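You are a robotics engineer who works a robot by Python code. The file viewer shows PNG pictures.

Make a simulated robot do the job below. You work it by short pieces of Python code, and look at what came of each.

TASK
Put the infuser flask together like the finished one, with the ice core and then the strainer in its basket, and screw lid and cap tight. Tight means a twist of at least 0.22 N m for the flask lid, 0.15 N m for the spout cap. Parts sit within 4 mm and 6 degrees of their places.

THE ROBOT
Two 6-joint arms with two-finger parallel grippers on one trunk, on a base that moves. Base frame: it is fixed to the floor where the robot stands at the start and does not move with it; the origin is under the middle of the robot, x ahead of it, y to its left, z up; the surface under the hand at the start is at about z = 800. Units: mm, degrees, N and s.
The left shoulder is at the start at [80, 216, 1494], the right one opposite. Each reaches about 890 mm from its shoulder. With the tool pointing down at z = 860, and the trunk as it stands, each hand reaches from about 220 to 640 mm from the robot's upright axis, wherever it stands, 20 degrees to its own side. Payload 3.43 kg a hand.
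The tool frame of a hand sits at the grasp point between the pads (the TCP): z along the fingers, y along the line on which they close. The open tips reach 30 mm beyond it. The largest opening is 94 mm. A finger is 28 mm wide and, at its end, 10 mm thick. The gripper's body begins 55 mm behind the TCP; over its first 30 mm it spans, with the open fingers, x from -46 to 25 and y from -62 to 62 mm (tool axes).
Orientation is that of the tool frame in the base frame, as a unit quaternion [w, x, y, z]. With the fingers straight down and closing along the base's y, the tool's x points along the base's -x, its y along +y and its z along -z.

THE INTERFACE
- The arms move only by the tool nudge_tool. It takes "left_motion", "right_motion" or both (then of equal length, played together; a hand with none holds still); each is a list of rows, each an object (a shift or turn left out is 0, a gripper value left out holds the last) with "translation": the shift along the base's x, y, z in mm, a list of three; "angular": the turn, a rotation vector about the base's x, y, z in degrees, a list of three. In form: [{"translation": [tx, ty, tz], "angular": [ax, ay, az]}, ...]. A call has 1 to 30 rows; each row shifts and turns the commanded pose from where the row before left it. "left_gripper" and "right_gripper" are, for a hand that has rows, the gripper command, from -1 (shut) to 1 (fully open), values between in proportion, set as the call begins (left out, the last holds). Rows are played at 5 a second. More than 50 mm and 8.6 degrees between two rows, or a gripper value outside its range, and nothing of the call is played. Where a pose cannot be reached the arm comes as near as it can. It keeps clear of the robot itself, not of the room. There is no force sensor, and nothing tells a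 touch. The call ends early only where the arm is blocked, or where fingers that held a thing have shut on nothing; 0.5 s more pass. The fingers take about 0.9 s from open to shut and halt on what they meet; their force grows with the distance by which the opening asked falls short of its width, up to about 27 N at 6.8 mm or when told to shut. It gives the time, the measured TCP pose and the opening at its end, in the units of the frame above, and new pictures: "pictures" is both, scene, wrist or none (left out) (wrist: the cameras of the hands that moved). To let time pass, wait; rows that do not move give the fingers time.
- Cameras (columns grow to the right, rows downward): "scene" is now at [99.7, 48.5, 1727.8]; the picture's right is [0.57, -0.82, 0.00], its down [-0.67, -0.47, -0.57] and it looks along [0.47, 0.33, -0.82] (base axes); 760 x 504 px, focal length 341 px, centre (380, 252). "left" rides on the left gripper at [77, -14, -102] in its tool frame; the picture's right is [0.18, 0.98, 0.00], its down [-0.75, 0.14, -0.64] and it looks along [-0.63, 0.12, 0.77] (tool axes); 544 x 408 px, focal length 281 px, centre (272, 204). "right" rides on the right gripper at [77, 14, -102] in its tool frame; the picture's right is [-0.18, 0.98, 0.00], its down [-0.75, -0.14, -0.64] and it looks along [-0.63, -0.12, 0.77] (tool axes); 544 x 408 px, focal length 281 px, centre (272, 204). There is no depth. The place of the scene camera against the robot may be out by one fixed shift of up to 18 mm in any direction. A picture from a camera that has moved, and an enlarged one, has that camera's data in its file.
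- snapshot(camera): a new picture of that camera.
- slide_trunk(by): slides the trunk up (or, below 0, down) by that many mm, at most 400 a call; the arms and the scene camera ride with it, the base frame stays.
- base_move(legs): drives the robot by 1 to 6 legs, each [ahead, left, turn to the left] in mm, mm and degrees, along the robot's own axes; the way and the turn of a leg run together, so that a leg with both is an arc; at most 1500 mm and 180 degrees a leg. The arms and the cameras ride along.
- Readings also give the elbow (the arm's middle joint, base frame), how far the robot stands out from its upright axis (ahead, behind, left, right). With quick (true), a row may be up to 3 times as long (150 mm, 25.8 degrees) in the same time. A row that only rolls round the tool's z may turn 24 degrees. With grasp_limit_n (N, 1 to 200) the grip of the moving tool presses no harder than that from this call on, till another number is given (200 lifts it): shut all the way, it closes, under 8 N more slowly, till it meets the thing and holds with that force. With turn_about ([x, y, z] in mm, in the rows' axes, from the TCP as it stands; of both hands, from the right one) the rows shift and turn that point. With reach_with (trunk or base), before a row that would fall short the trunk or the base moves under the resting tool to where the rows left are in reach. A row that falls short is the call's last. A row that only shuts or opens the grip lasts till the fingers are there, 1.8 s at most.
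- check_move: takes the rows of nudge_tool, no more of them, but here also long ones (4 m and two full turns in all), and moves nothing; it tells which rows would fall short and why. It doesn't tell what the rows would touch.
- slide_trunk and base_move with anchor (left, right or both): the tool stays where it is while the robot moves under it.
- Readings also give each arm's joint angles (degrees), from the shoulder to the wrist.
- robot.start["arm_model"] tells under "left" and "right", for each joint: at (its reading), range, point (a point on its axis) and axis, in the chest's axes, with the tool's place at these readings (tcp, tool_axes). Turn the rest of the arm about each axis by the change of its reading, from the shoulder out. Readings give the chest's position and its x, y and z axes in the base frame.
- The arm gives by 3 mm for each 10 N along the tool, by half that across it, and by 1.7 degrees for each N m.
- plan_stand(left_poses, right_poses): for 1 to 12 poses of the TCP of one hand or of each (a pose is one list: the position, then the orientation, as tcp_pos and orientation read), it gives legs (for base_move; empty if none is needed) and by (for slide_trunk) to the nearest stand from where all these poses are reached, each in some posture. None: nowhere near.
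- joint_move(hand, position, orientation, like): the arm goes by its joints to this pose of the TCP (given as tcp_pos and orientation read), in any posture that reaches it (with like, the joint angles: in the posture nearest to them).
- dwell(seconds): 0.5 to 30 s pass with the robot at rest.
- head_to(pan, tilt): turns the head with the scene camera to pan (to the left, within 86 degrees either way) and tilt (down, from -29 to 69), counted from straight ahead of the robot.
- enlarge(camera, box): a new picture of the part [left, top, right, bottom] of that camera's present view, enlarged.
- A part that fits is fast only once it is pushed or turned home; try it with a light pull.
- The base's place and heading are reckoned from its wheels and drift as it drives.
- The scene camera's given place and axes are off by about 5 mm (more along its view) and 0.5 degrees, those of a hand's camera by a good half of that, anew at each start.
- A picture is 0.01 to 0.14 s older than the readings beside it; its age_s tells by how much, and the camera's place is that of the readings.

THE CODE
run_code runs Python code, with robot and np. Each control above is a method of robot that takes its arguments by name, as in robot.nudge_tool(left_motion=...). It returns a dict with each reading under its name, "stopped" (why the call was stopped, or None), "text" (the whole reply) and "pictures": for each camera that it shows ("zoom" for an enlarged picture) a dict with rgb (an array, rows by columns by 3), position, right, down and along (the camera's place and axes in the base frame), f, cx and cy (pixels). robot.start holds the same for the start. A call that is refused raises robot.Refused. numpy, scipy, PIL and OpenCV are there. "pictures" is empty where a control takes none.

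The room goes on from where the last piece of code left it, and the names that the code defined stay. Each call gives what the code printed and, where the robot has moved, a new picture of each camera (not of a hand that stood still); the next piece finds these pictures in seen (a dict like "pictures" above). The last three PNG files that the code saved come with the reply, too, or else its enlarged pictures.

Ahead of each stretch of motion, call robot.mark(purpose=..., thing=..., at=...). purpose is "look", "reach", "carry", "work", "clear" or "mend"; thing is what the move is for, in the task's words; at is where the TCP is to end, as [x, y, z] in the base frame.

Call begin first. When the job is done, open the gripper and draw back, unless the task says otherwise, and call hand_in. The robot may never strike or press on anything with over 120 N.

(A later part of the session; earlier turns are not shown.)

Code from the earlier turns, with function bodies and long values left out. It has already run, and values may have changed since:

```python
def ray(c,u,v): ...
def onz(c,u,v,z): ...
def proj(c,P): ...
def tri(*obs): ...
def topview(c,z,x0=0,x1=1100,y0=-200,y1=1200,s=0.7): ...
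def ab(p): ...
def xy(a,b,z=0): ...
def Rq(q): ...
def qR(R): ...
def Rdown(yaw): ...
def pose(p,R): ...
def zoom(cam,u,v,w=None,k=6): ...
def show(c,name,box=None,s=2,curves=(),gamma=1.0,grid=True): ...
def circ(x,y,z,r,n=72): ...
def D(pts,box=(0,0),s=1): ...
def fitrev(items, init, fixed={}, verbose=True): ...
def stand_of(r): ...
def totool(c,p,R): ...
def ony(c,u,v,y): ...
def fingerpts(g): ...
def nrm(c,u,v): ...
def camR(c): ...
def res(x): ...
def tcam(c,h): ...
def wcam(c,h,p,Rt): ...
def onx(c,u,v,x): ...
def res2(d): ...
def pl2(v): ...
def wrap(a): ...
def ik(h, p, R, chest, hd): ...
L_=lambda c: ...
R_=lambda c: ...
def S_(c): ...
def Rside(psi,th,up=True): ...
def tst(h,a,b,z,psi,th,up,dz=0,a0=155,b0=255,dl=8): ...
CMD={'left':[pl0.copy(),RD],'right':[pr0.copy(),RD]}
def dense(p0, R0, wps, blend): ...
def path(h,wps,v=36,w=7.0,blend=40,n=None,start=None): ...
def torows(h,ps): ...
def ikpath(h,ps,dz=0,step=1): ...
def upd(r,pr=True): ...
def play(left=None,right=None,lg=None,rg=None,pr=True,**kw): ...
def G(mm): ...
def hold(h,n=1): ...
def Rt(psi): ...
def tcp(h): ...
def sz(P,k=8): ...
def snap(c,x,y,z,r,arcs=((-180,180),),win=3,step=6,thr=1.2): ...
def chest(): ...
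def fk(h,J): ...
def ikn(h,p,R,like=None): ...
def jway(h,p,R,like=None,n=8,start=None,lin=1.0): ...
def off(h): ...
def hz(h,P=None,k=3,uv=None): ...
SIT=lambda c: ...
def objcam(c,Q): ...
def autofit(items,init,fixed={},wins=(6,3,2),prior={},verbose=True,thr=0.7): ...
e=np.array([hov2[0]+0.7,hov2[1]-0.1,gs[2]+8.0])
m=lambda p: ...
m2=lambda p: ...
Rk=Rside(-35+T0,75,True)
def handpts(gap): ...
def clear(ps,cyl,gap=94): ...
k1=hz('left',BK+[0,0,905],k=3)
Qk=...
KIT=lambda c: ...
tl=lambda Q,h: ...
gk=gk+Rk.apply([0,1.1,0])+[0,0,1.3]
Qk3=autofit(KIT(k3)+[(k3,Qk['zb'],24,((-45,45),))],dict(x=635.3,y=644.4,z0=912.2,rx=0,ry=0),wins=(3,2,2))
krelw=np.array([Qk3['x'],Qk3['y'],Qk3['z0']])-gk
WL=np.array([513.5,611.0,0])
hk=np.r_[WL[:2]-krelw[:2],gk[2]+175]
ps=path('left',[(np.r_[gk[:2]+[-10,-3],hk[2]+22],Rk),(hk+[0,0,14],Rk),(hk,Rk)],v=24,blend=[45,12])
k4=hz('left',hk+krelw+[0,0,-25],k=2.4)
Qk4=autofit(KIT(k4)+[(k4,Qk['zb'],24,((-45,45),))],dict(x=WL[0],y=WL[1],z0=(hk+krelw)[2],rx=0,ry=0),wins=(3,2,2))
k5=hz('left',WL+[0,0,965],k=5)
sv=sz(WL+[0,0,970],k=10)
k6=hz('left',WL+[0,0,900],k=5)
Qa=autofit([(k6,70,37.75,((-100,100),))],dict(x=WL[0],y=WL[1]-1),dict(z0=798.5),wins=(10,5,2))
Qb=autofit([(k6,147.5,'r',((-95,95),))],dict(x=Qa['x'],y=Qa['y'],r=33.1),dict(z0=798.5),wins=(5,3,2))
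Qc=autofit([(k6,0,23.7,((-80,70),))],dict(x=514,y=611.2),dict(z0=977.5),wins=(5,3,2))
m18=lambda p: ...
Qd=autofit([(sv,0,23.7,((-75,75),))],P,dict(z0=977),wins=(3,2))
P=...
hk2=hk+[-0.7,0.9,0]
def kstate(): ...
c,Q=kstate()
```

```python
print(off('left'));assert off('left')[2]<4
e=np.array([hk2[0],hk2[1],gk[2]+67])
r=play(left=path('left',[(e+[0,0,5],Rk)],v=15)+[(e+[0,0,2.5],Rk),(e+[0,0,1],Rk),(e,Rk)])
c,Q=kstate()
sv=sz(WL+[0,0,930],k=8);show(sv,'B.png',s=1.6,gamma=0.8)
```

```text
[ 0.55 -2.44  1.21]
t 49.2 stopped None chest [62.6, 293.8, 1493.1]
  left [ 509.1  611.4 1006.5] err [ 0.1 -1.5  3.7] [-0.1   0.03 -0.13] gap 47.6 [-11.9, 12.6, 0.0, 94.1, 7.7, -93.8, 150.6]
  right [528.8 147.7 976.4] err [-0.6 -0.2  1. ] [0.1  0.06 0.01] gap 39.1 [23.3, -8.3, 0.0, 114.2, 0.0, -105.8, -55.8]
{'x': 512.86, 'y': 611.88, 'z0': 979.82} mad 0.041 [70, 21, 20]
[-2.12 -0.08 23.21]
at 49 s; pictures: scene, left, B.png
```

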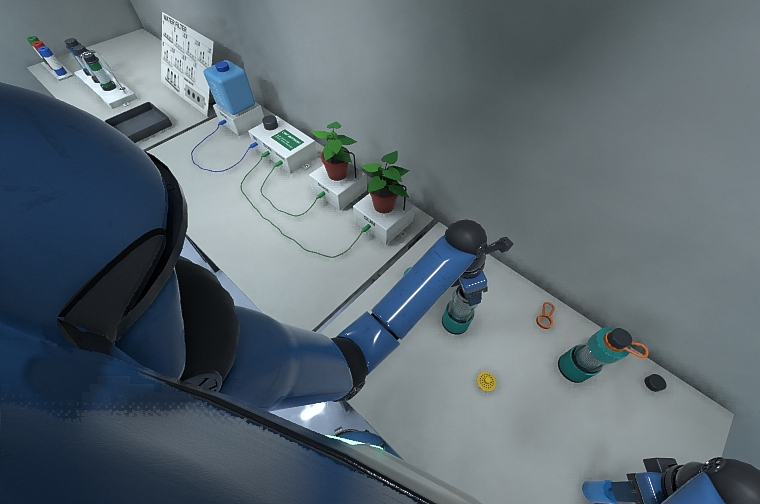

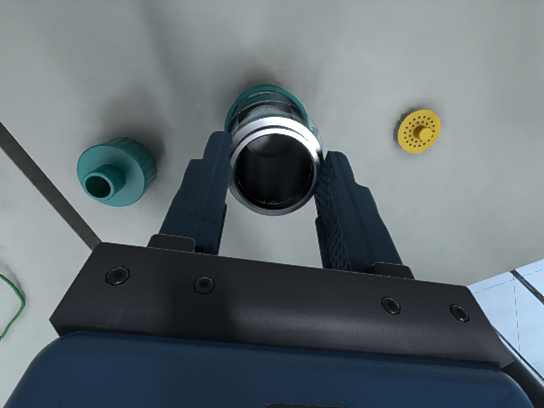

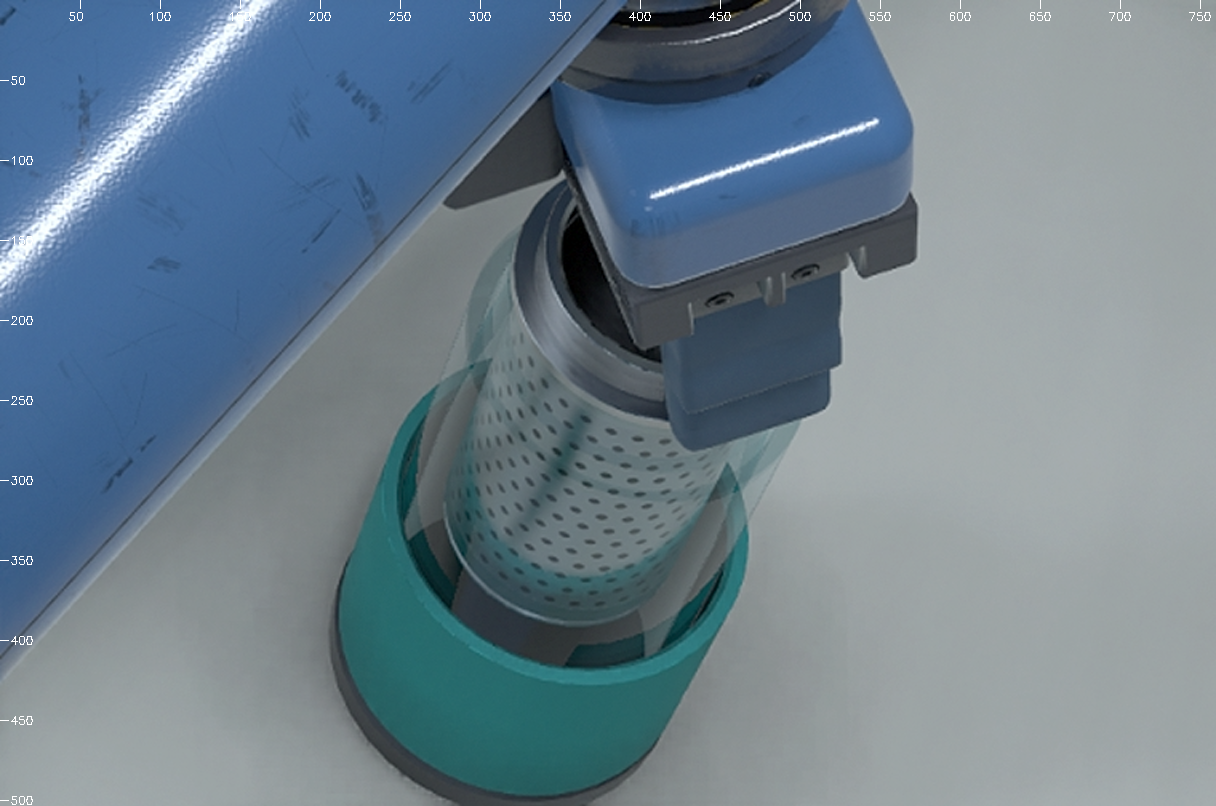

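```python
Qfl=autofit([(k1,'zfl',20.74,((120,240),))],dict(zfl=-108),{k:Qk[k] for k in('x','y','z0')},wins=(5,3,2),thr=0.2)
i1=hz('right',[533.5,146.8,880],k=4)
Pi=autofit([(i1,0,'r',((-50,50),)),(i1,'h','r',((80,280),)),(i1,'h2','r2',((-60,60),))],dict(x=533.5,y=146.8,r=19.65,h=76,h2=80,r2=16.8),dict(z0=799),wins=(4,3,2))
show(i1,'A.png',s=2,gamma=0.6,curves=Pi['curves']+[circ(Pi['x'],Pi['y'],799+95.5,7.4,24)])
```

```text
{'zfl': -103.73} mad 0.22 [23]
{'x': 533.92, 'y': 147.01, 'r': 19.66, 'h': 76.51, 'h2': 79.34, 'r2': 16.65} mad 0.032 [2, 41, 25]
at 49 s; pictures: A.png
```

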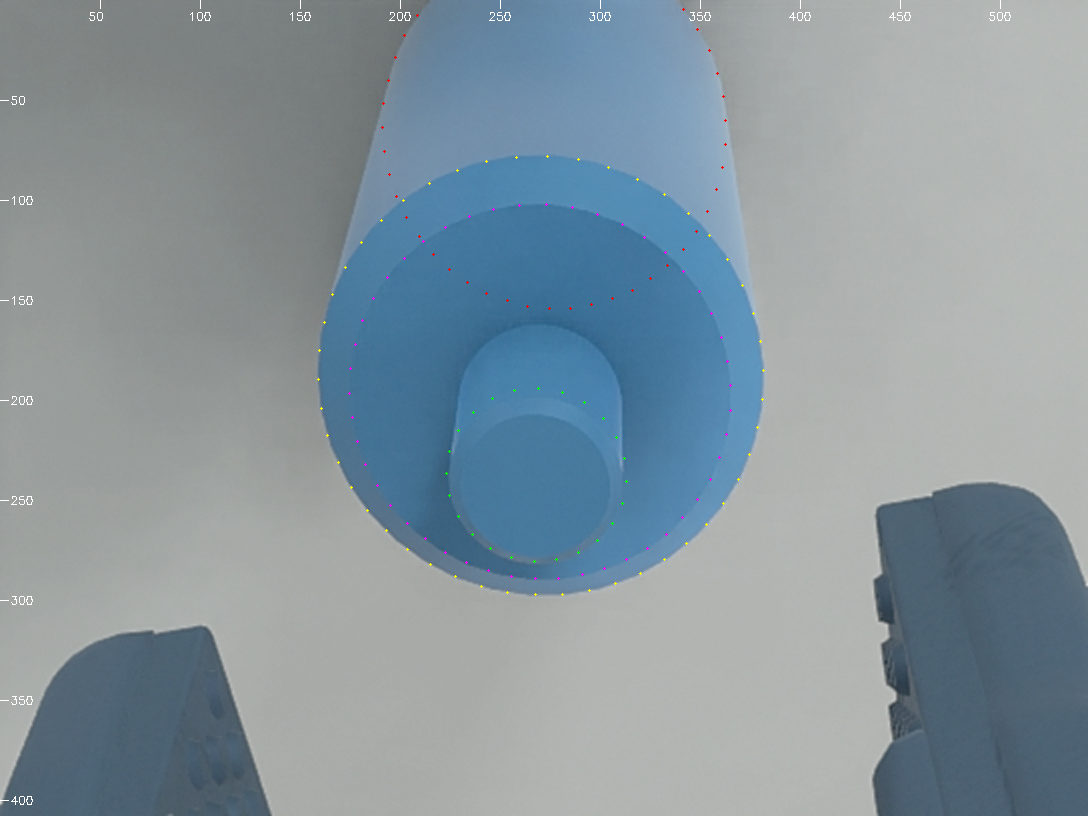

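```python
Pk=autofit([(i1,'hk','rt',((-80,80),)),(i1,'hc','rk',((110,250),)),(i1,'hb','rk',((-60,60),))],dict(hk=98,rt=6,hc=96.6,rk=7.1,hb=79.5),dict(z0=799,x=Pi['x'],y=Pi['y']),wins=(3,2,2))
ICE=np.array([Pi['x'],Pi['y'],0]);gi=ICE+[0,0,799+Pk['hk']+21]
LID=np.array([481.0,777.0,0]);RLd=Rt(158)
robot.mark(purpose='clear',thing='basket',at=(CMD['left'][0]+[0,0,35]).tolist())
r=play(left=[(CMD['left'][0]+[0,0,1.5],Rk)]*2,lg=G(86),pr=False);print(r['left_finger_gap'])
assert r['left_finger_gap']>60
robot.mark(purpose='reach',thing='ice core',at=gi.tolist())
psl=path('left',[(CMD['left'][0]+[0,0,42],Rk),(LID+[0,0,1035],RLd),(LID+[0,0,905],RLd)],v=30,blend=[20,45])
print(clear(psl[2:],dict(bottle=(*WL[:2],33,981),lid=(*LID[:2],35,866)),86))
psr=path('right',[(gi,None)],v=12,n=8)
r=play(left=psl,right=hold('right',len(psl)-len(psr))+psr,rg=G(28))
IIT=lambda c:[(c,Pi['h'],19.66,((-60,60),)),(c,Pi['h2'],16.65,((-60,60),)),(c,Pk['hk'],Pk['rt'],((-60,60),)),(c,0,19.66,((-50,50),)),(c,Pi['h'],19.66,((160,200),))]
i2=hz('right',ICE+[0,0,870],k=2.6)
Qi2=autofit(IIT(i2),dict(x=ICE[0],y=ICE[1],z0=799),wins=(5,3,2));print(tl(Qi2,'right'))
show(i2,'A.png',s=1.6,gamma=0.6,curves=Qi2['curves'])
```

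```text
{'hk': 97.36, 'rt': 6.01, 'hc': 96.58, 'rk': 7.09, 'hb': 80.39} mad 0.002 [31, 29, 25]
85.8
{'bottle': 30.0, 'lid': 12.0}
t 53.0 stopped None chest [62.8, 294.0, 1493.1]
  left [481.8 776.6 907.1] err [ 0.8 -0.4  2.1] [-0.34  0.13 -0.08] gap 85.8 [4.1, 27.2, 0.0, 55.8, 0.2, -83.1, 146.3]
  right [533.1 145.5 917.7] err [-0.8 -1.5  0.3] [-0.06  0.1   0.01] gap 27.5 [23.6, -8.3, 0.0, 103.6, 0.0, -95.4, -56.1]
{'x': 534.12, 'y': 147.42, 'z0': 799.53} mad 0.052 [24, 22, 25, 21, 4]
[ -0.46   0.04 117.82]
at 53 s; pictures: scene, right, left, A.png
```

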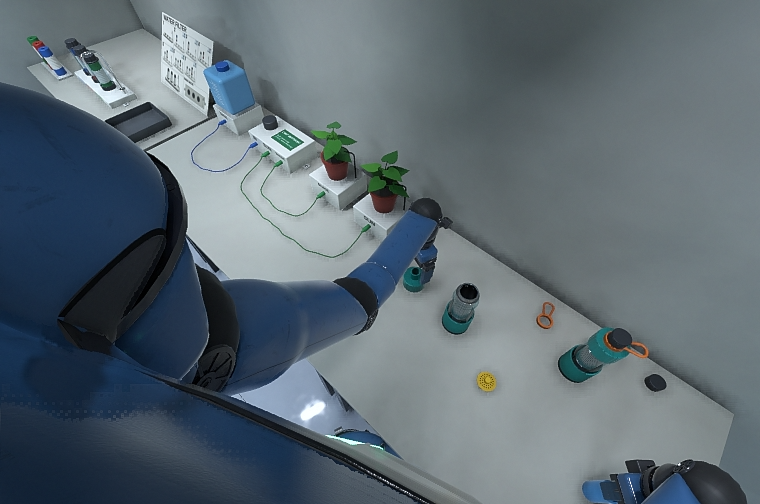

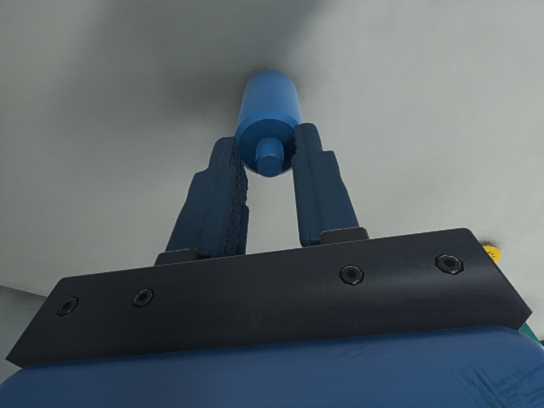

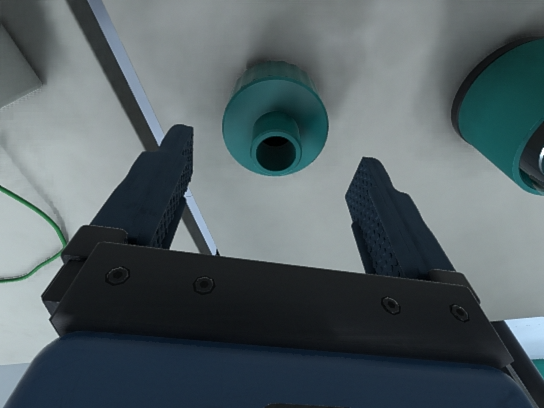

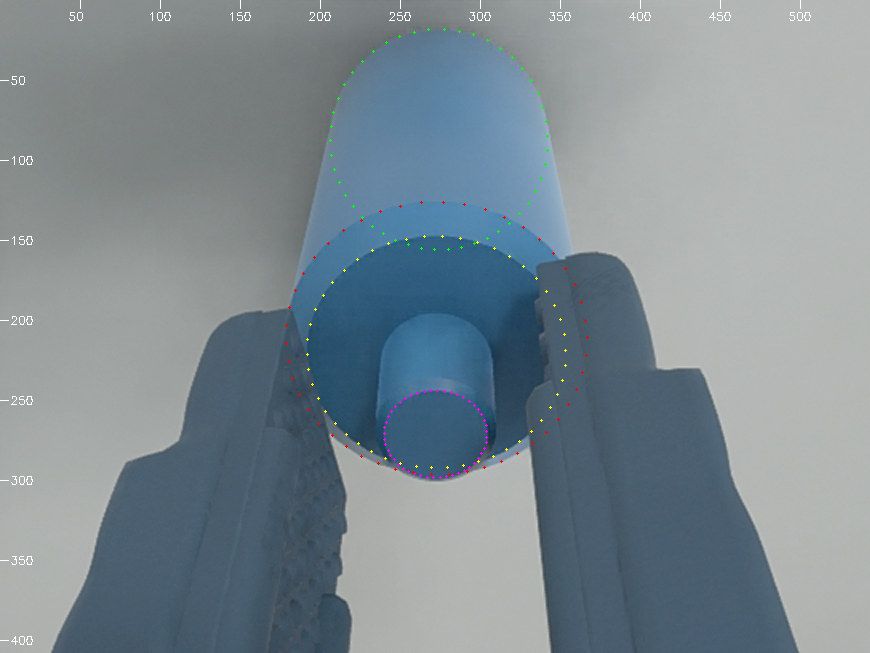

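```python
sv0=sz(WL+[0,0,975],k=14)
Qs0=autofit([(sv0,0,24,((100,260),)),(sv0,-1,20.74,((100,260),)),(sv0,-10.3,28,((-80,80),))],dict(x=517.7,y=612),dict(z0=981),wins=(8,4,2))
show(sv0,'C.png',s=1.3,gamma=0.8,curves=Qs0['curves'])
WR=np.array([514.3,610.8,0]);Ri=Rt(100);hi=WR+[0,0,1105]
ps=path('right',[(gi+[2,4,60],Rt(42)),(xy(690,235,1045),Rt(75)),(xy(738,350,1110),Rt(95)),(hi+[0,0,4],Ri),(hi,Ri)],v=34,blend=[30,60,50,4])
ikpath('right',ps,step=2)
txt=robot.check_move(right_motion=torows('right',ps))['text'];print(txt)
assert 'every row' in txt
robot.mark(purpose='reach',thing='ice core',at=gi.tolist())
r=play(right=hold('right'),rg=-1,grasp_limit_n=14)
assert 9<r['right_finger_gap']<17
robot.mark(purpose='carry',thing='ice core',at=(WR+[0,0,1012]).tolist())
r=play(right=ps)
i3=hz('right',hi+[0,0,-75],k=2.4)
Qi3=autofit(IIT(i3)[:4],dict(x=WR[0],y=WR[1],z0=hi[2]-117.8,rx=0,ry=0),wins=(3,2,2));print(tl(Qi3,'right'))
i4=hz('right',WR+[0,0,985],k=5)
show(i4,'A.png',s=2,gamma=0.6,curves=[circ(*WR[:2],980.6,24,24),Qi3['curves'][3]])
sv=sz(WL+[0,0,990],k=12);show(sv,'B.png',s=1.6,gamma=0.8)
```

```text
{'x': 517.31, 'y': 612.34} mad 0.116 [29, 33, 30]
0 [ 23.  -8. 106.  -0. -98. -56.] m17 dJ2 tcp [554. -27.] 930 wrist [554. -27.] 1135
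2 [  20.   -6.  113.   -0. -107.  -56.] m8 dJ4 tcp [564.  -9.] 980 wrist [564.  -9.] 1185
4 [   9.   -2.  112.   -0. -110.  -53.] m5 dJ5 tcp [594.  48.] 996 wrist [594.  48.] 1201
6 [  -0.    4.  108.   -0. -112.  -51.] m3 dJ4 tcp [624. 106.] 1011 wrist [624. 106.] 1216
8 [  -8.   10.  102.    0. -113.  -51.] m2 dJ3 tcp [653. 164.] 1027 wrist [653. 164.] 1232
10 [ -14.   18.   95.   -0. -113.  -52.] m2 dJ3 tcp [682. 222.] 1044 wrist [682. 222.] 1249
12 [ -19.   26.   87.   -0. -113.  -56.] m2 dJ4 tcp [708. 278.] 1069 wrist [708. 278.] 1274
14 [ -23.   35.   78.   -0. -113.  -62.] m2 dJ4 tcp [727. 334.] 1099 wrist [727. 334.] 1304
16 [ -30.   37.   75.    0. -113.  -61.] m2 dJ3 tcp [702. 392.] 1109 wrist [702. 392.] 1314
18 [ -33.   37.   75.   -0. -112.  -59.] m3 dJ1 tcp [680. 418.] 1105 wrist [680. 418.] 1310
every row is in reach
t 54.7 stopped None chest [62.5, 294.0, 1493.1]
  left [481.4 776.4 907.2] err [ 0.4 -0.6  2.2] [-0.23  0.12 -0.08] gap 85.8 [4.1, 27.1, 0.0, 56.0, 0.2, -83.2, 146.3]
  right [533.5 145.7 917.8] err [-0.4 -1.3  0.4] [-0.06  0.1   0.01] gap 13.4 [23.6, -8.1, 0.0, 103.5, -0.1, -95.5, -56.0]
t 59.0 stopped None chest [63.1, 294.3, 1493.1]
  left [481.7 776.6 907. ] err [ 0.7 -0.4  2. ] [-0.23  0.12 -0.08] gap 85.8 [4.1, 27.0, 0.0, 56.0, 0.2, -83.2, 146.3]
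  right [ 512.9  609.9 1105.4] err [-1.4 -0.9  0.4] [0.02 0.26 0.11] gap 13.4 [-33.3, 36.6, 0.0, 75.7, 0.2, -112.5, -59.2]
{'x': 514.3, 'y': 610.93, 'z0': 987.76, 'rx': 0.07, 'ry': 0.09} mad 0.038 [25, 20, 21, 21]
[ -0.11  -0.06 117.24]
at 59 s; pictures: scene, right, C.png, A.png, B.png
```

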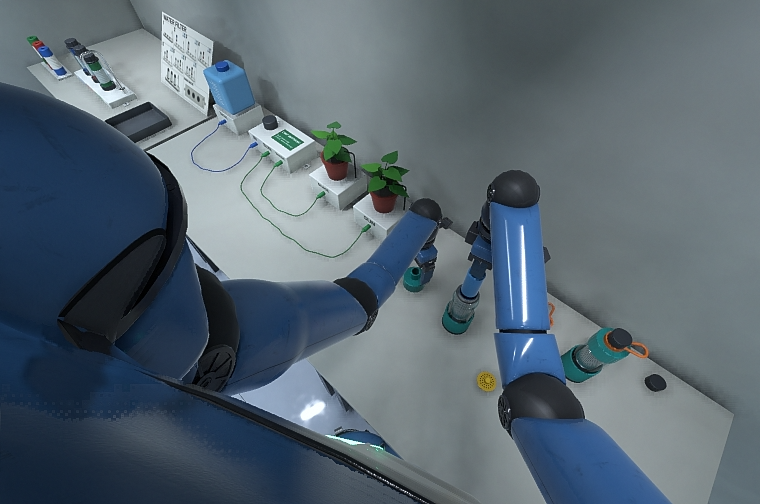

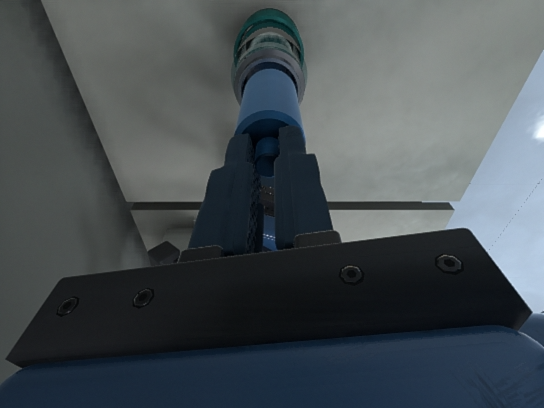

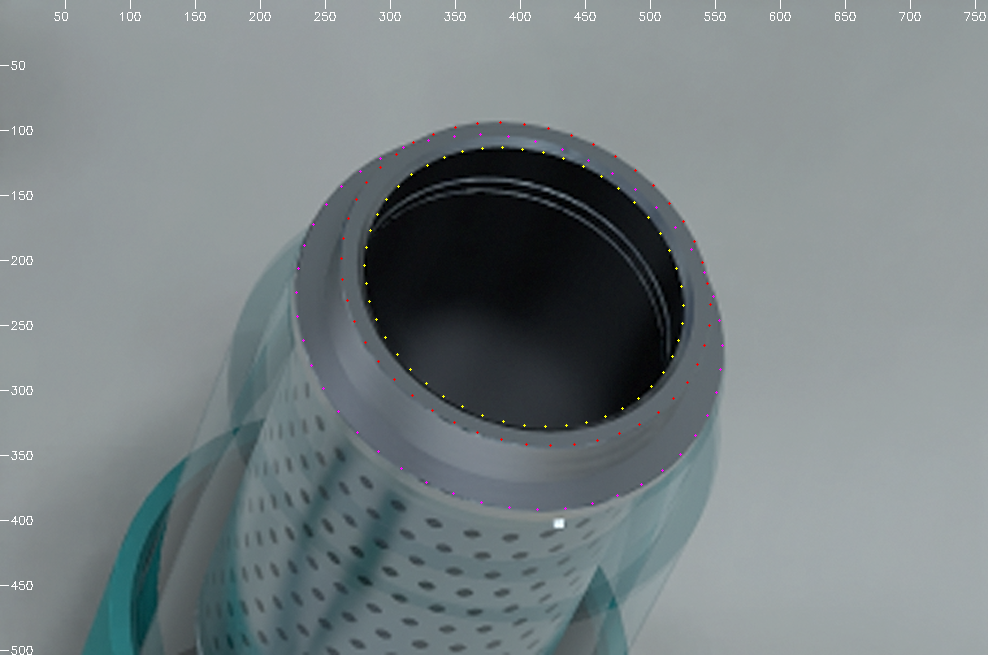

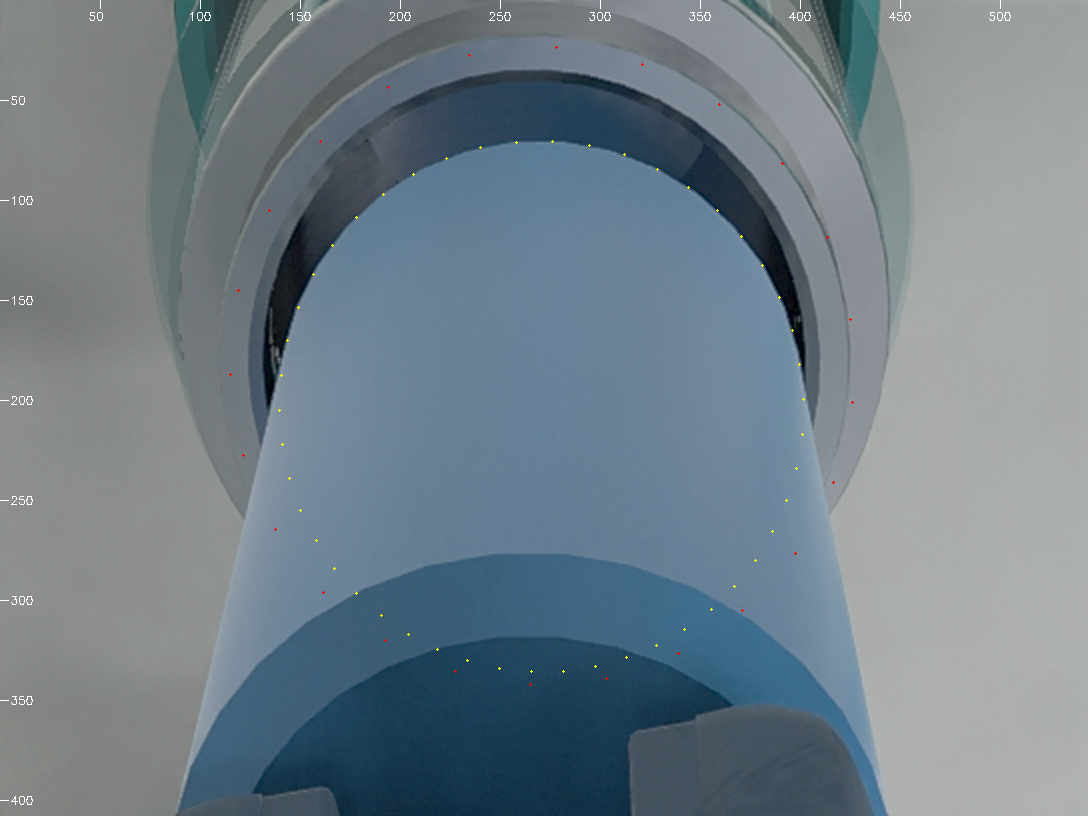

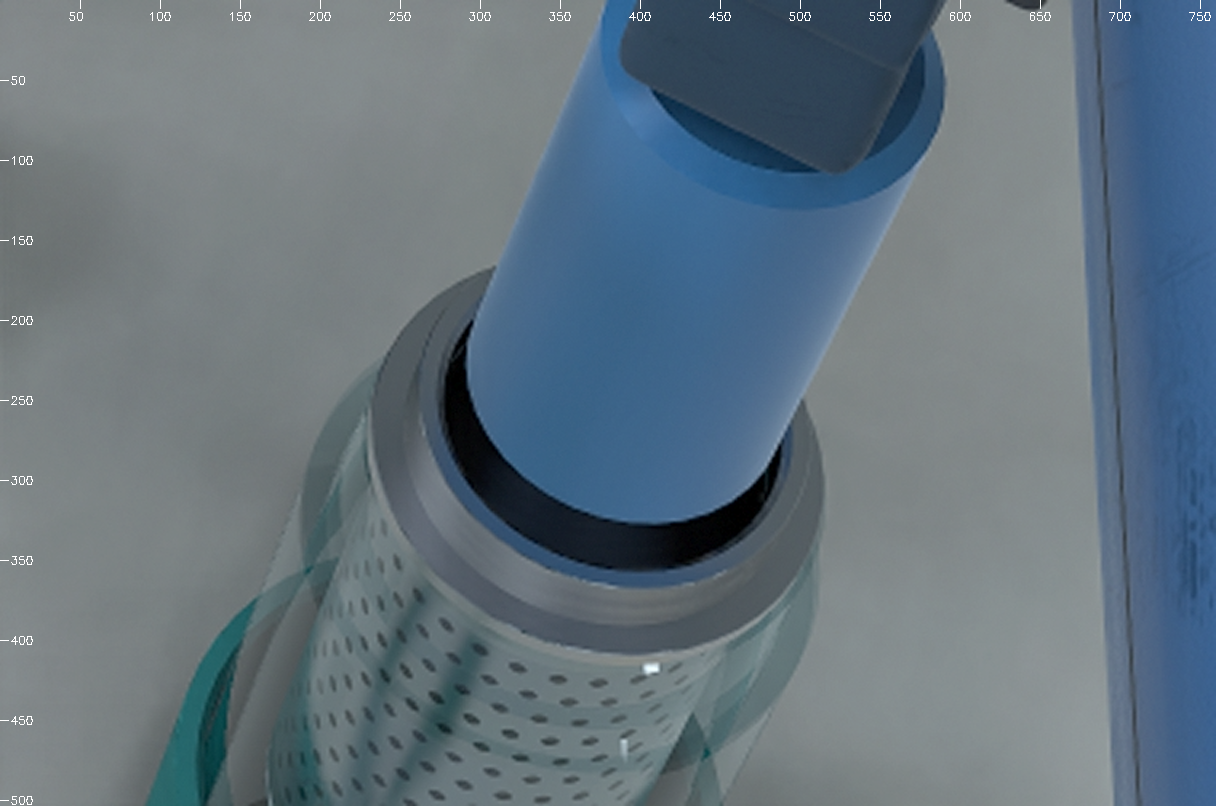

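```python
m16=lambda p:D(p,(0,0),1.6)
P=fitrev([(i4,m2([(248,370),(300,200),(410,98),(540,70),(680,112),(780,220),(819,360)]),0,21.76)],dict(x=514,y=610,z0=980))
Qa=autofit([(i4,0,21.76,((-95,95),)),(i4,0,24,((-70,70),))],P,wins=(3,2))
Qb=autofit([(i4,0,19.66,((-65,65),))],dict(x=514.3,y=610.9),dict(z0=987.76),wins=(3,2))
P=fitrev([(sv,m16([(443,400),(470,485),(540,548),(640,572),(730,545),(775,490)]),0,21.76)],dict(x=517,y=612),dict(z0=981))
Qc=autofit([(sv,0,21.76,((-60,60),)),(sv,-10.3,28,((-80,80),))],dict(x=517.3,y=612.3),dict(z0=981),wins=(3,2))
P=fitrev([(sv,m16([(468,375),(495,452),(560,506),(645,524),(720,505),(768,462)]),0,19.66)],dict(x=517,y=612),dict(z0=989))
Qd=autofit([(sv,0,19.66,((-70,70),))],P,dict(z0=989),wins=(3,2))
def lat(c,A,B):
    d=np.array([A['x'],A['y']])-c['position'][:2];d/=np.linalg.norm(d);n=np.array([-d[1],d[0]]);return n,n@np.array([A['x']-B['x'],A['y']-B['y']])
def solve2(*ls):
    print([(l[0].round(2),round(l[1],2)) for l in ls]);return np.linalg.lstsq(np.array([l[0] for l in ls]),np.array([l[1] for l in ls]),rcond=None)[0]
dd=solve2(lat(i4,Qa,Qb),lat(sv,Qc,Qd));print(dd)
```

```text
{'x': 515.2, 'y': 610.1, 'z0': 981.9} rms 0.1
{'x': 515.31, 'y': 609.79, 'z0': 982.92} mad 0.051 [39, 29]
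{'x': 514.33, 'y': 610.96} mad 0.024 [27]
{'x': 517.4, 'y': 612.2} rms 0.37
{'x': 517.32, 'y': 612.09} mad 0.069 [25, 33]
{'x': 517.0, 'y': 612.5} rms 0.3
{'x': 517.41, 'y': 612.49} mad 0.023 [29]
[(array([-0.96, -0.28]), np.float64(-0.62)), (array([-0.53,  0.85]), np.float64(-0.29))]
[0.63 0.05]
at 59 s; pictures: none, as the robot has not moved
```

```python
hi2=hi+[0.65,-0.15,0]
robot.mark(purpose='carry',thing='ice core',at=[hi2[0],hi2[1],1013])
r=play(right=path('right',[(hi2+[0,0,-1.5],Ri),(hi2+[0,0,-16],Ri)],v=5,blend=0),pr=False)
c=hz('right',CMD['right'][0]+[0,0,-75],k=2.4)
Q=autofit(IIT(c)[:3],dict(x=hi2[0],y=hi2[1],z0=CMD['right'][0][2]-117.3),wins=(3,2,2));t_=tl(Q,'right');print(t_,off('right'))
assert abs(t_[2]-117.3)<1.5 and np.hypot(*t_[:2])<1.2 and off('right')[2]<3.5
r=play(right=path('right',[([hi2[0],hi2[1],1013],Ri)],v=15))
i5=hz('right',WR+[0,0,981],k=3)
Qa=autofit([(i5,0,21.76,((-60,60),)),(i5,0,24,((-60,60),)),(i5,-10.3,28,((-80,80),))],dict(x=515,y=610.6,z0=981.5),wins=(5,3,2))
show(i5,'A.png',s=1.6,gamma=0.6,curves=Qa['curves'])
sv=sz(WL+[0,0,985],k=12);show(sv,'B.png',s=1.3,gamma=0.8)
```

```text
{'x': 515.07, 'y': 610.69, 'z0': 971.71} mad 0.041 [25, 21, 21]
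[  0.02  -0.13 117.29] [-2.35  0.05  1.  ]
t 62.5 stopped None chest [62.8, 294.2, 1493.1]
  left [482.2 776.5 906.8] err [ 1.2 -0.5  1.8] [-0.23  0.12 -0.08] gap 85.8 [4.1, 27.0, 0.0, 56.1, 0.2, -83.1, 146.4]
  right [ 512.6  610.1 1013. ] err [-2.3 -0.5  0. ] [0.02 0.26 0.11] gap 13.4 [-33.3, 34.3, 0.0, 62.8, 0.2, -97.3, -59.3]
{'x': 515.29, 'y': 610.39, 'z0': 982.09} mad 0.099 [11, 8, 17]
at 62 s; pictures: scene, right, A.png, B.png
```

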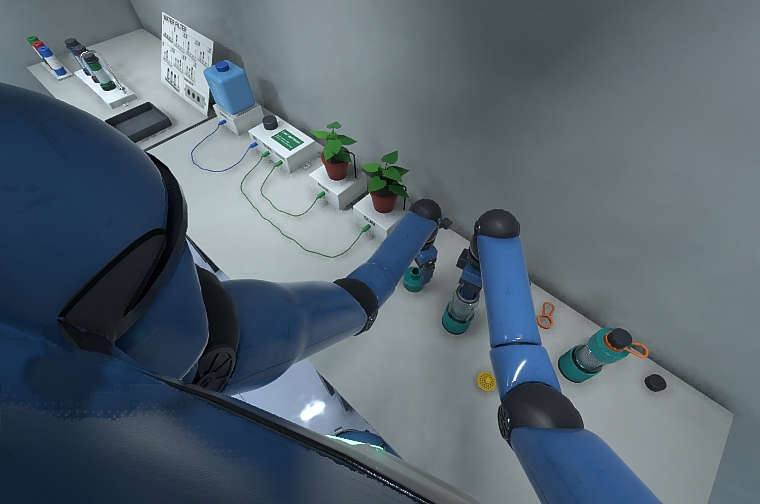

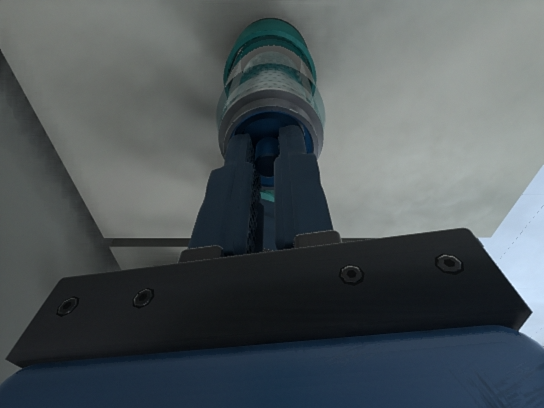

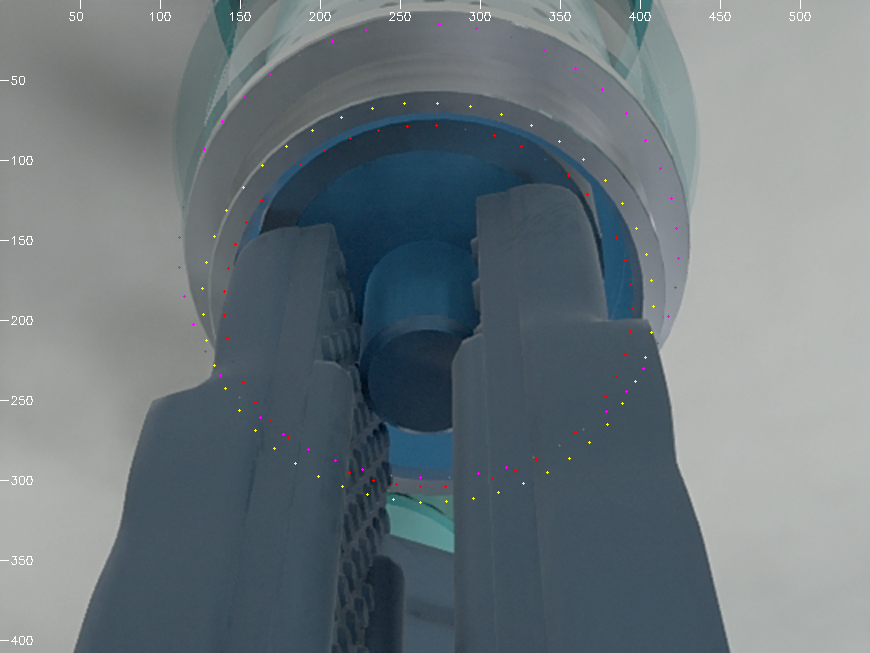

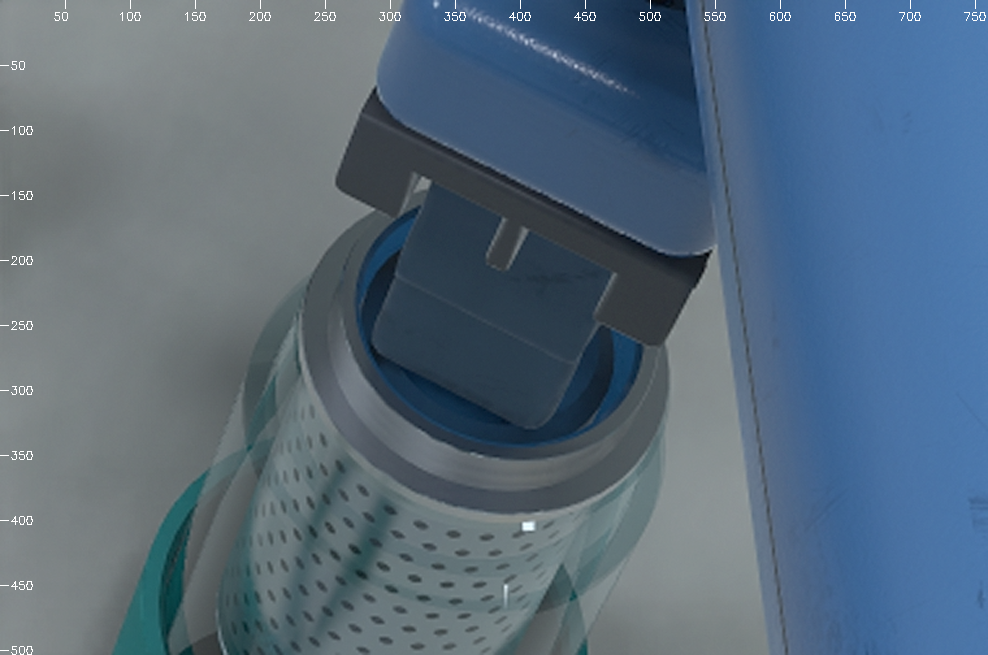

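```python
P=fitrev([(i5,m16([(425,113),(290,168),(243,235),(560,160),(625,235),(643,300),(420,480)]),0,21.76)],dict(x=515,y=610,z0=981))
Qa=autofit([(i5,0,21.76,((-70,70),(172,188))),(i5,0,24,((-60,60),))],P,wins=(2,2));print(tl(Qa,'right'))
show(i5,'A.png',s=1.6,gamma=0.6,curves=Qa['curves'])
```

```text
{'x': 514.9, 'y': 609.2, 'z0': 982.2} rms 0.25
{'x': 514.73, 'y': 608.72, 'z0': 982.71} mad 0.078 [27, 19]
[ 1.6   1.1  30.29]
at 62 s; pictures: A.png
```

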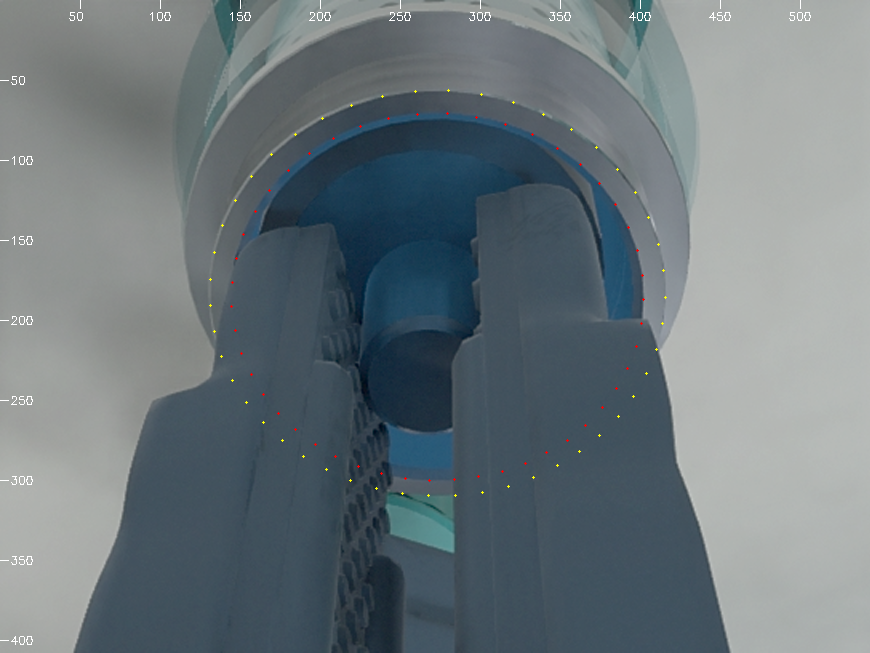

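```python
robot.mark(purpose='clear',thing='ice core',at=(CMD['right'][0]+[0,0,25]).tolist())
r=play(right=[(CMD['right'][0]+[0,0,0.8],Ri)]*2,rg=G(19),pr=False);print(r['right_finger_gap'])
i6=hz('right',WR+[0,0,975],k=3);show(i6,'A.png',s=1.5,gamma=0.5)
ST=np.array([483,438,0.]);gst=ST+[0,0,841]
robot.mark(purpose='reach',thing='strainer',at=gst.tolist())
ps=path('right',[(CMD['right'][0]+[0,0,30],Ri),(ST+0.12*(WR-ST)+[0,0,1025],Ri),(gst+[0,0,70],Ri),(gst+[0,0,28],Ri)],v=30,blend=[16,50,20])
print(clear(ps[1:],dict(bottle=(*WR[:2],30,982)),28))
r=play(right=ps,rg=G(28))
t1=hz('right',ST+[0,0,810],k=4);show(t1,'B.png',s=1.6,gamma=0.7,curves=[circ(*ST[:2],807,24,24)])
sv0=sz(WL+[0,0,975],k=14);show(sv0,'C.png',s=1.3,gamma=0.7)
```

```text
21.8
{'bottle': 26.4}
t 66.7 stopped None chest [62.9, 294.1, 1493.1]
  left [482.2 776.5 906.9] err [ 1.2 -0.5  1.9] [-0.23  0.12 -0.08] gap 85.8 [4.1, 26.9, 0.0, 56.1, 0.2, -83.1, 146.4]
  right [482.9 437.3 868.4] err [-0.1 -0.7 -0.6] [0.02 0.26 0.11] gap 28.0 [-24.2, 7.3, 0.0, 77.6, 0.2, -85.1, -68.4]
at 67 s; pictures: scene, right, A.png, B.png, C.png
```

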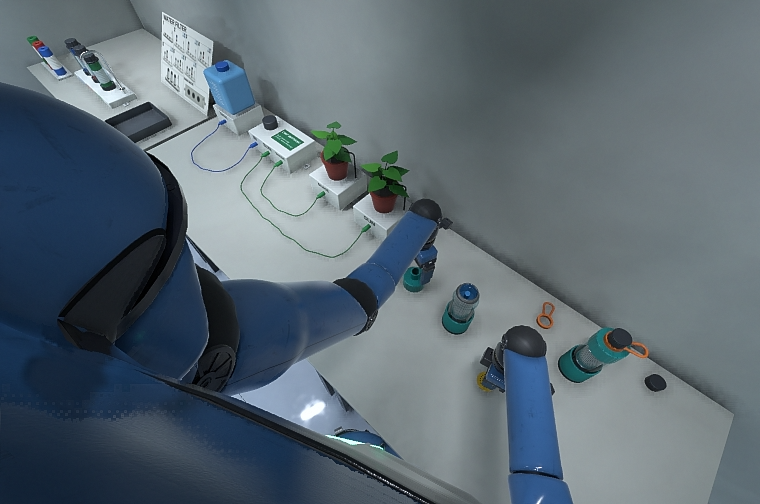

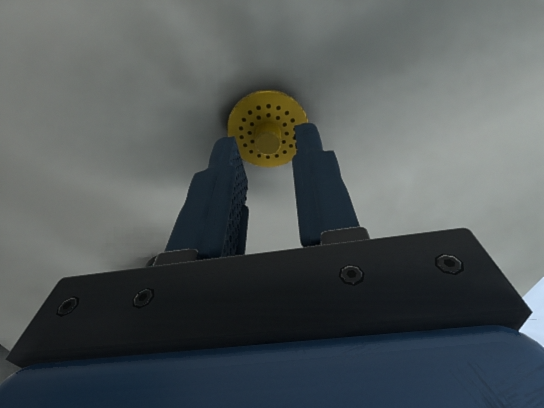

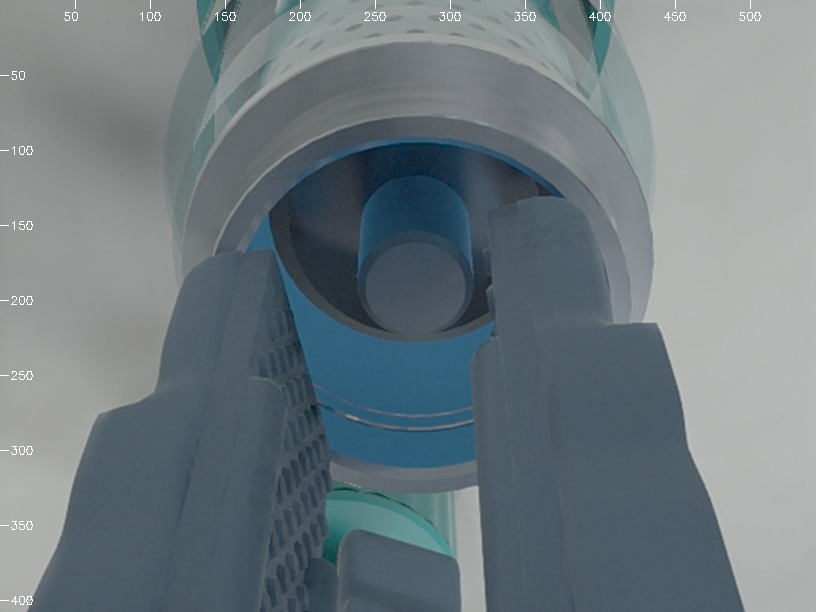

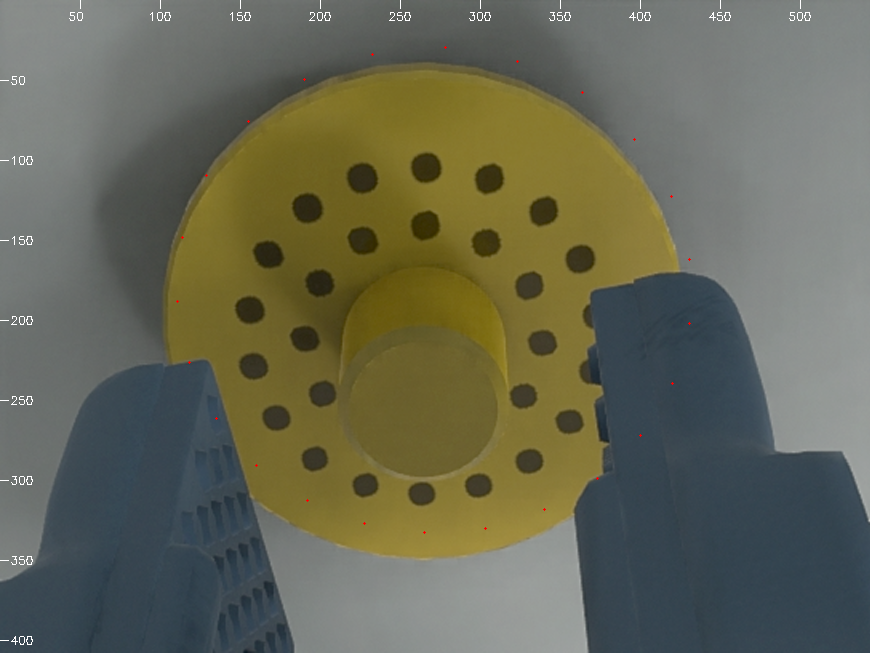

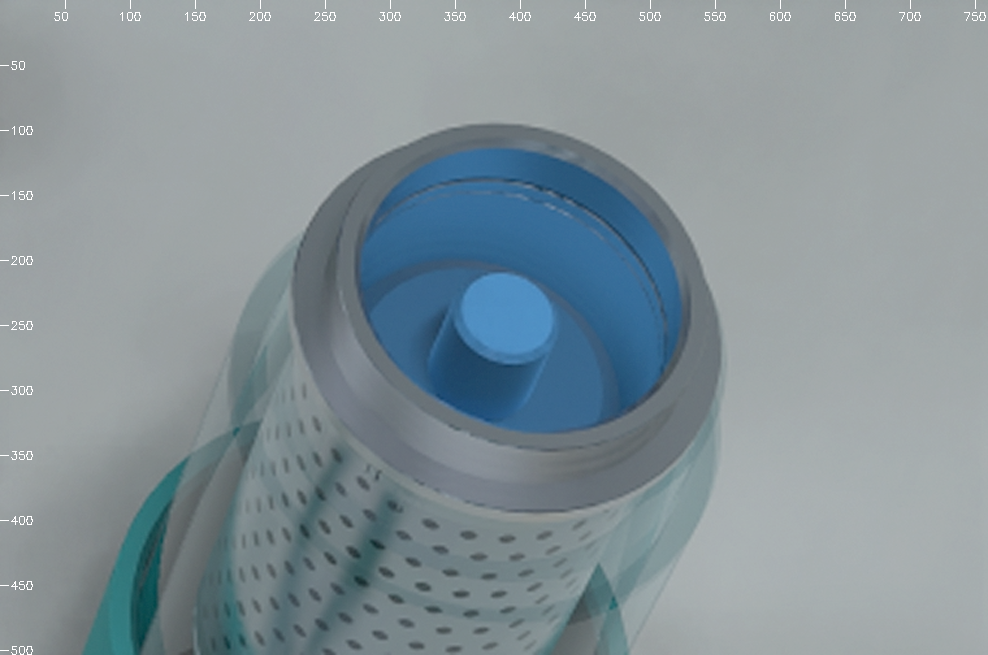

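```python
P=fitrev([(i6,m([(365,288),(380,255),(415,243),(452,257),(466,288),(450,320),(415,332),(380,320)]),0,6.01)],dict(x=515,y=610,z0=972))
Q=autofit([(i6,0,6.01,((-100,100),)),(i6,-0.8,7.09,((-60,60),)),(i6,-17,7.09,((-60,60),))],P,wins=(2,2))
Qs0=autofit([(sv0,0,24,((100,260),)),(sv0,-1,20.74,((100,260),)),(sv0,-10.3,28,((-80,80),))],dict(x=517.3,y=612.3),dict(z0=981),wins=(4,2))
P=fitrev([(t1,m16([(168,310),(240,140),(425,68),(590,125),(675,260),(260,505),(340,545),(425,558),(510,545),(570,515)]),0,24.1),
(t1,m16([(351,410),(372,362),(424,341),(477,362),(497,410),(476,457),(424,476),(372,457)]),'hk','rt'),
(t1,m16([(343,335),(368,287),(424,267),(480,288),(503,335)]),'hb','rk'),(t1,m16([(339,400),(362,349),(424,325),(485,348),(508,400)]),'hc','rk')],dict(x=483,y=440,z0=807,hk=14,rt=6.3,hb=1,rk=7.4,hc=13))
Pt=autofit([(t1,0,24.1,((140,215),)),(t1,'zl',24.1,((-60,60),)),(t1,'hk','rt',((-80,80),)),(t1,'hb','rk',((-70,70),)),(t1,'hc','rk',((-70,70),))],{**P,'zl':-2},wins=(2,2),prior=dict(z0=(807.5,1.0)))
show(t1,'B.png',s=1.6,gamma=0.7,curves=Pt['curves'])
```

```text
{'x': 513.9, 'y': 609.5, 'z0': 972.6} rms 0.06
{'x': 513.79, 'y': 609.77, 'z0': 972.08} mad 0.037 [41, 25, 25]
{'x': 516.98, 'y': 612.52} mad 0.071 [29, 33, 17]
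{'x': 483.5, 'y': 439.3, 'z0': 809.8, 'hk': 14.4, 'rt': 6.4, 'hb': 1.4, 'rk': 7.4, 'hc': 13.2} rms 0.14
{'x': 483.46, 'y': 439.54, 'z0': 809.6, 'hk': 14.43, 'rt': 6.5, 'hb': 1.5, 'rk': 7.49, 'hc': 13.26, 'zl': -2.5} mad 0.031 [16, 23, 32, 29, 28]
at 67 s; pictures: B.png
```

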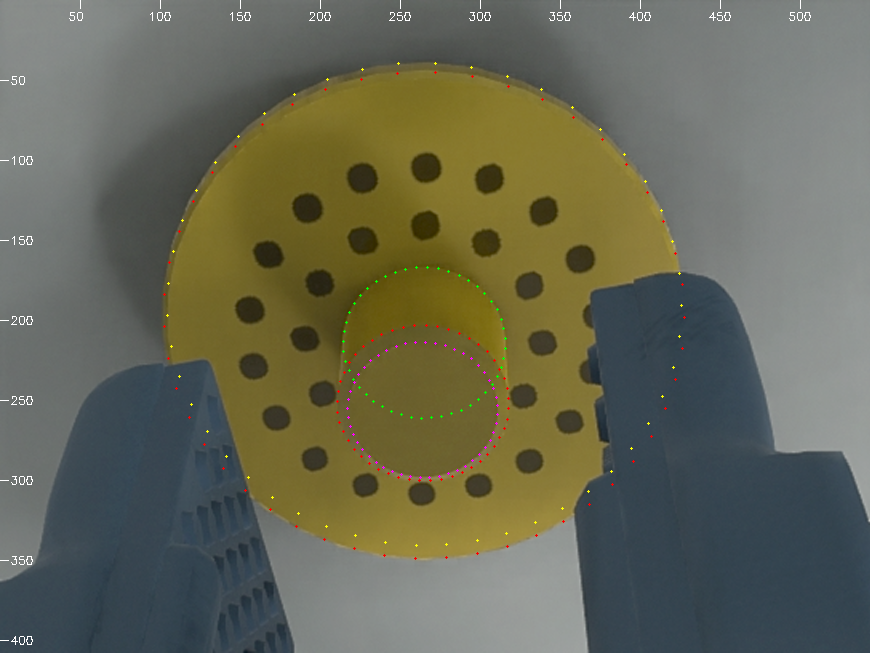

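```python
gst=np.array([Pt['x'],Pt['y'],843.5])
robot.mark(purpose='reach',thing='strainer',at=gst.tolist())
r=play(right=path('right',[(gst,Ri)],v=12),pr=False)
r=play(right=hold('right'),rg=-1,grasp_limit_n=14)
assert 10<r['right_finger_gap']<17
TIT=lambda c:[(c,Pt['zl'],24.1,((-55,55),)),(c,Pt['hk'],Pt['rt'],((-60,60),)),(c,Pt['hb'],Pt['rk'],((-60,60),)),(c,Pt['hc'],Pt['rk'],((-60,60),)),(c,0,24.1,((174,186),))]
t2=hz('right',gst+[0,0,-33],k=3);Qt2=autofit(TIT(t2),dict(x=gst[0],y=gst[1],z0=809.6),wins=(5,3,2));print(tl(Qt2,'right'))
trel=np.array([Qt2['x'],Qt2['y'],Qt2['z0']])-gst
WR=np.array([514.8,609.9,0]);ht=np.r_[WR[:2]-trel[:2],1032]
robot.mark(purpose='carry',thing='strainer',at=(ht+[0,0,-13]).tolist())
ps=path('right',[(np.r_[gst[:2]+0.2*(WR-gst)[:2],1060],Ri),(ht+[0,0,12],Ri),(ht,Ri)],v=32,blend=[60,10])
r=play(right=ps)
t3=hz('right',ht+[0,0,-42],k=2.8);Qt3=autofit(TIT(t3),dict(x=WR[0],y=WR[1],z0=ht[2]+trel[2]),wins=(3,2,2));print(tl(Qt3,'right'))
show(t3,'A.png',s=2,gamma=0.6,curves=[Qt3['curves'][0],circ(*WR[:2],982.5,24,24),circ(*WR[:2],972.2,28,24)])
sv=sz(WL+[0,0,990],k=12);show(sv,'B.png',s=1.6,gamma=0.8)
```

```text
t 68.9 stopped None chest [62.8, 294.0, 1493.1]
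  left [482.2 776.4 907. ] err [ 1.2 -0.6  2. ] [-0.23  0.12 -0.08] gap 85.8 [4.1, 27.0, 0.0, 56.1, 0.2, -83.1, 146.4]
  right [482.2 440.4 843.4] err [-1.3  0.9 -0.1] [0.02 0.26 0.11] gap 13.9 [-24.2, 8.7, 0.0, 71.1, 0.2, -80.0, -68.4]
{'x': 483.6, 'y': 439.27, 'z0': 809.18} mad 0.044 [23, 23, 23, 23, 3]
[ 0.31 -0.   34.32]
t 72.0 stopped None chest [62.7, 293.6, 1493.1]
  left [482.1 776.1 907.1] err [ 1.1 -0.9  2.1] [-0.23  0.12 -0.08] gap 85.8 [4.1, 26.9, 0.0, 56.1, 0.2, -83.1, 146.4]
  right [ 515.5  611.4 1032.7] err [0.8 1.2 0.7] [0.02 0.26 0.11] gap 13.9 [-33.2, 34.6, 0.0, 65.8, 0.2, -100.6, -59.3]
{'x': 514.78, 'y': 609.79, 'z0': 997.88} mad 0.041 [22, 22, 23, 20, 3]
[ 0.39  0.06 34.12]
at 72 s; pictures: scene, right, A.png, B.png
```

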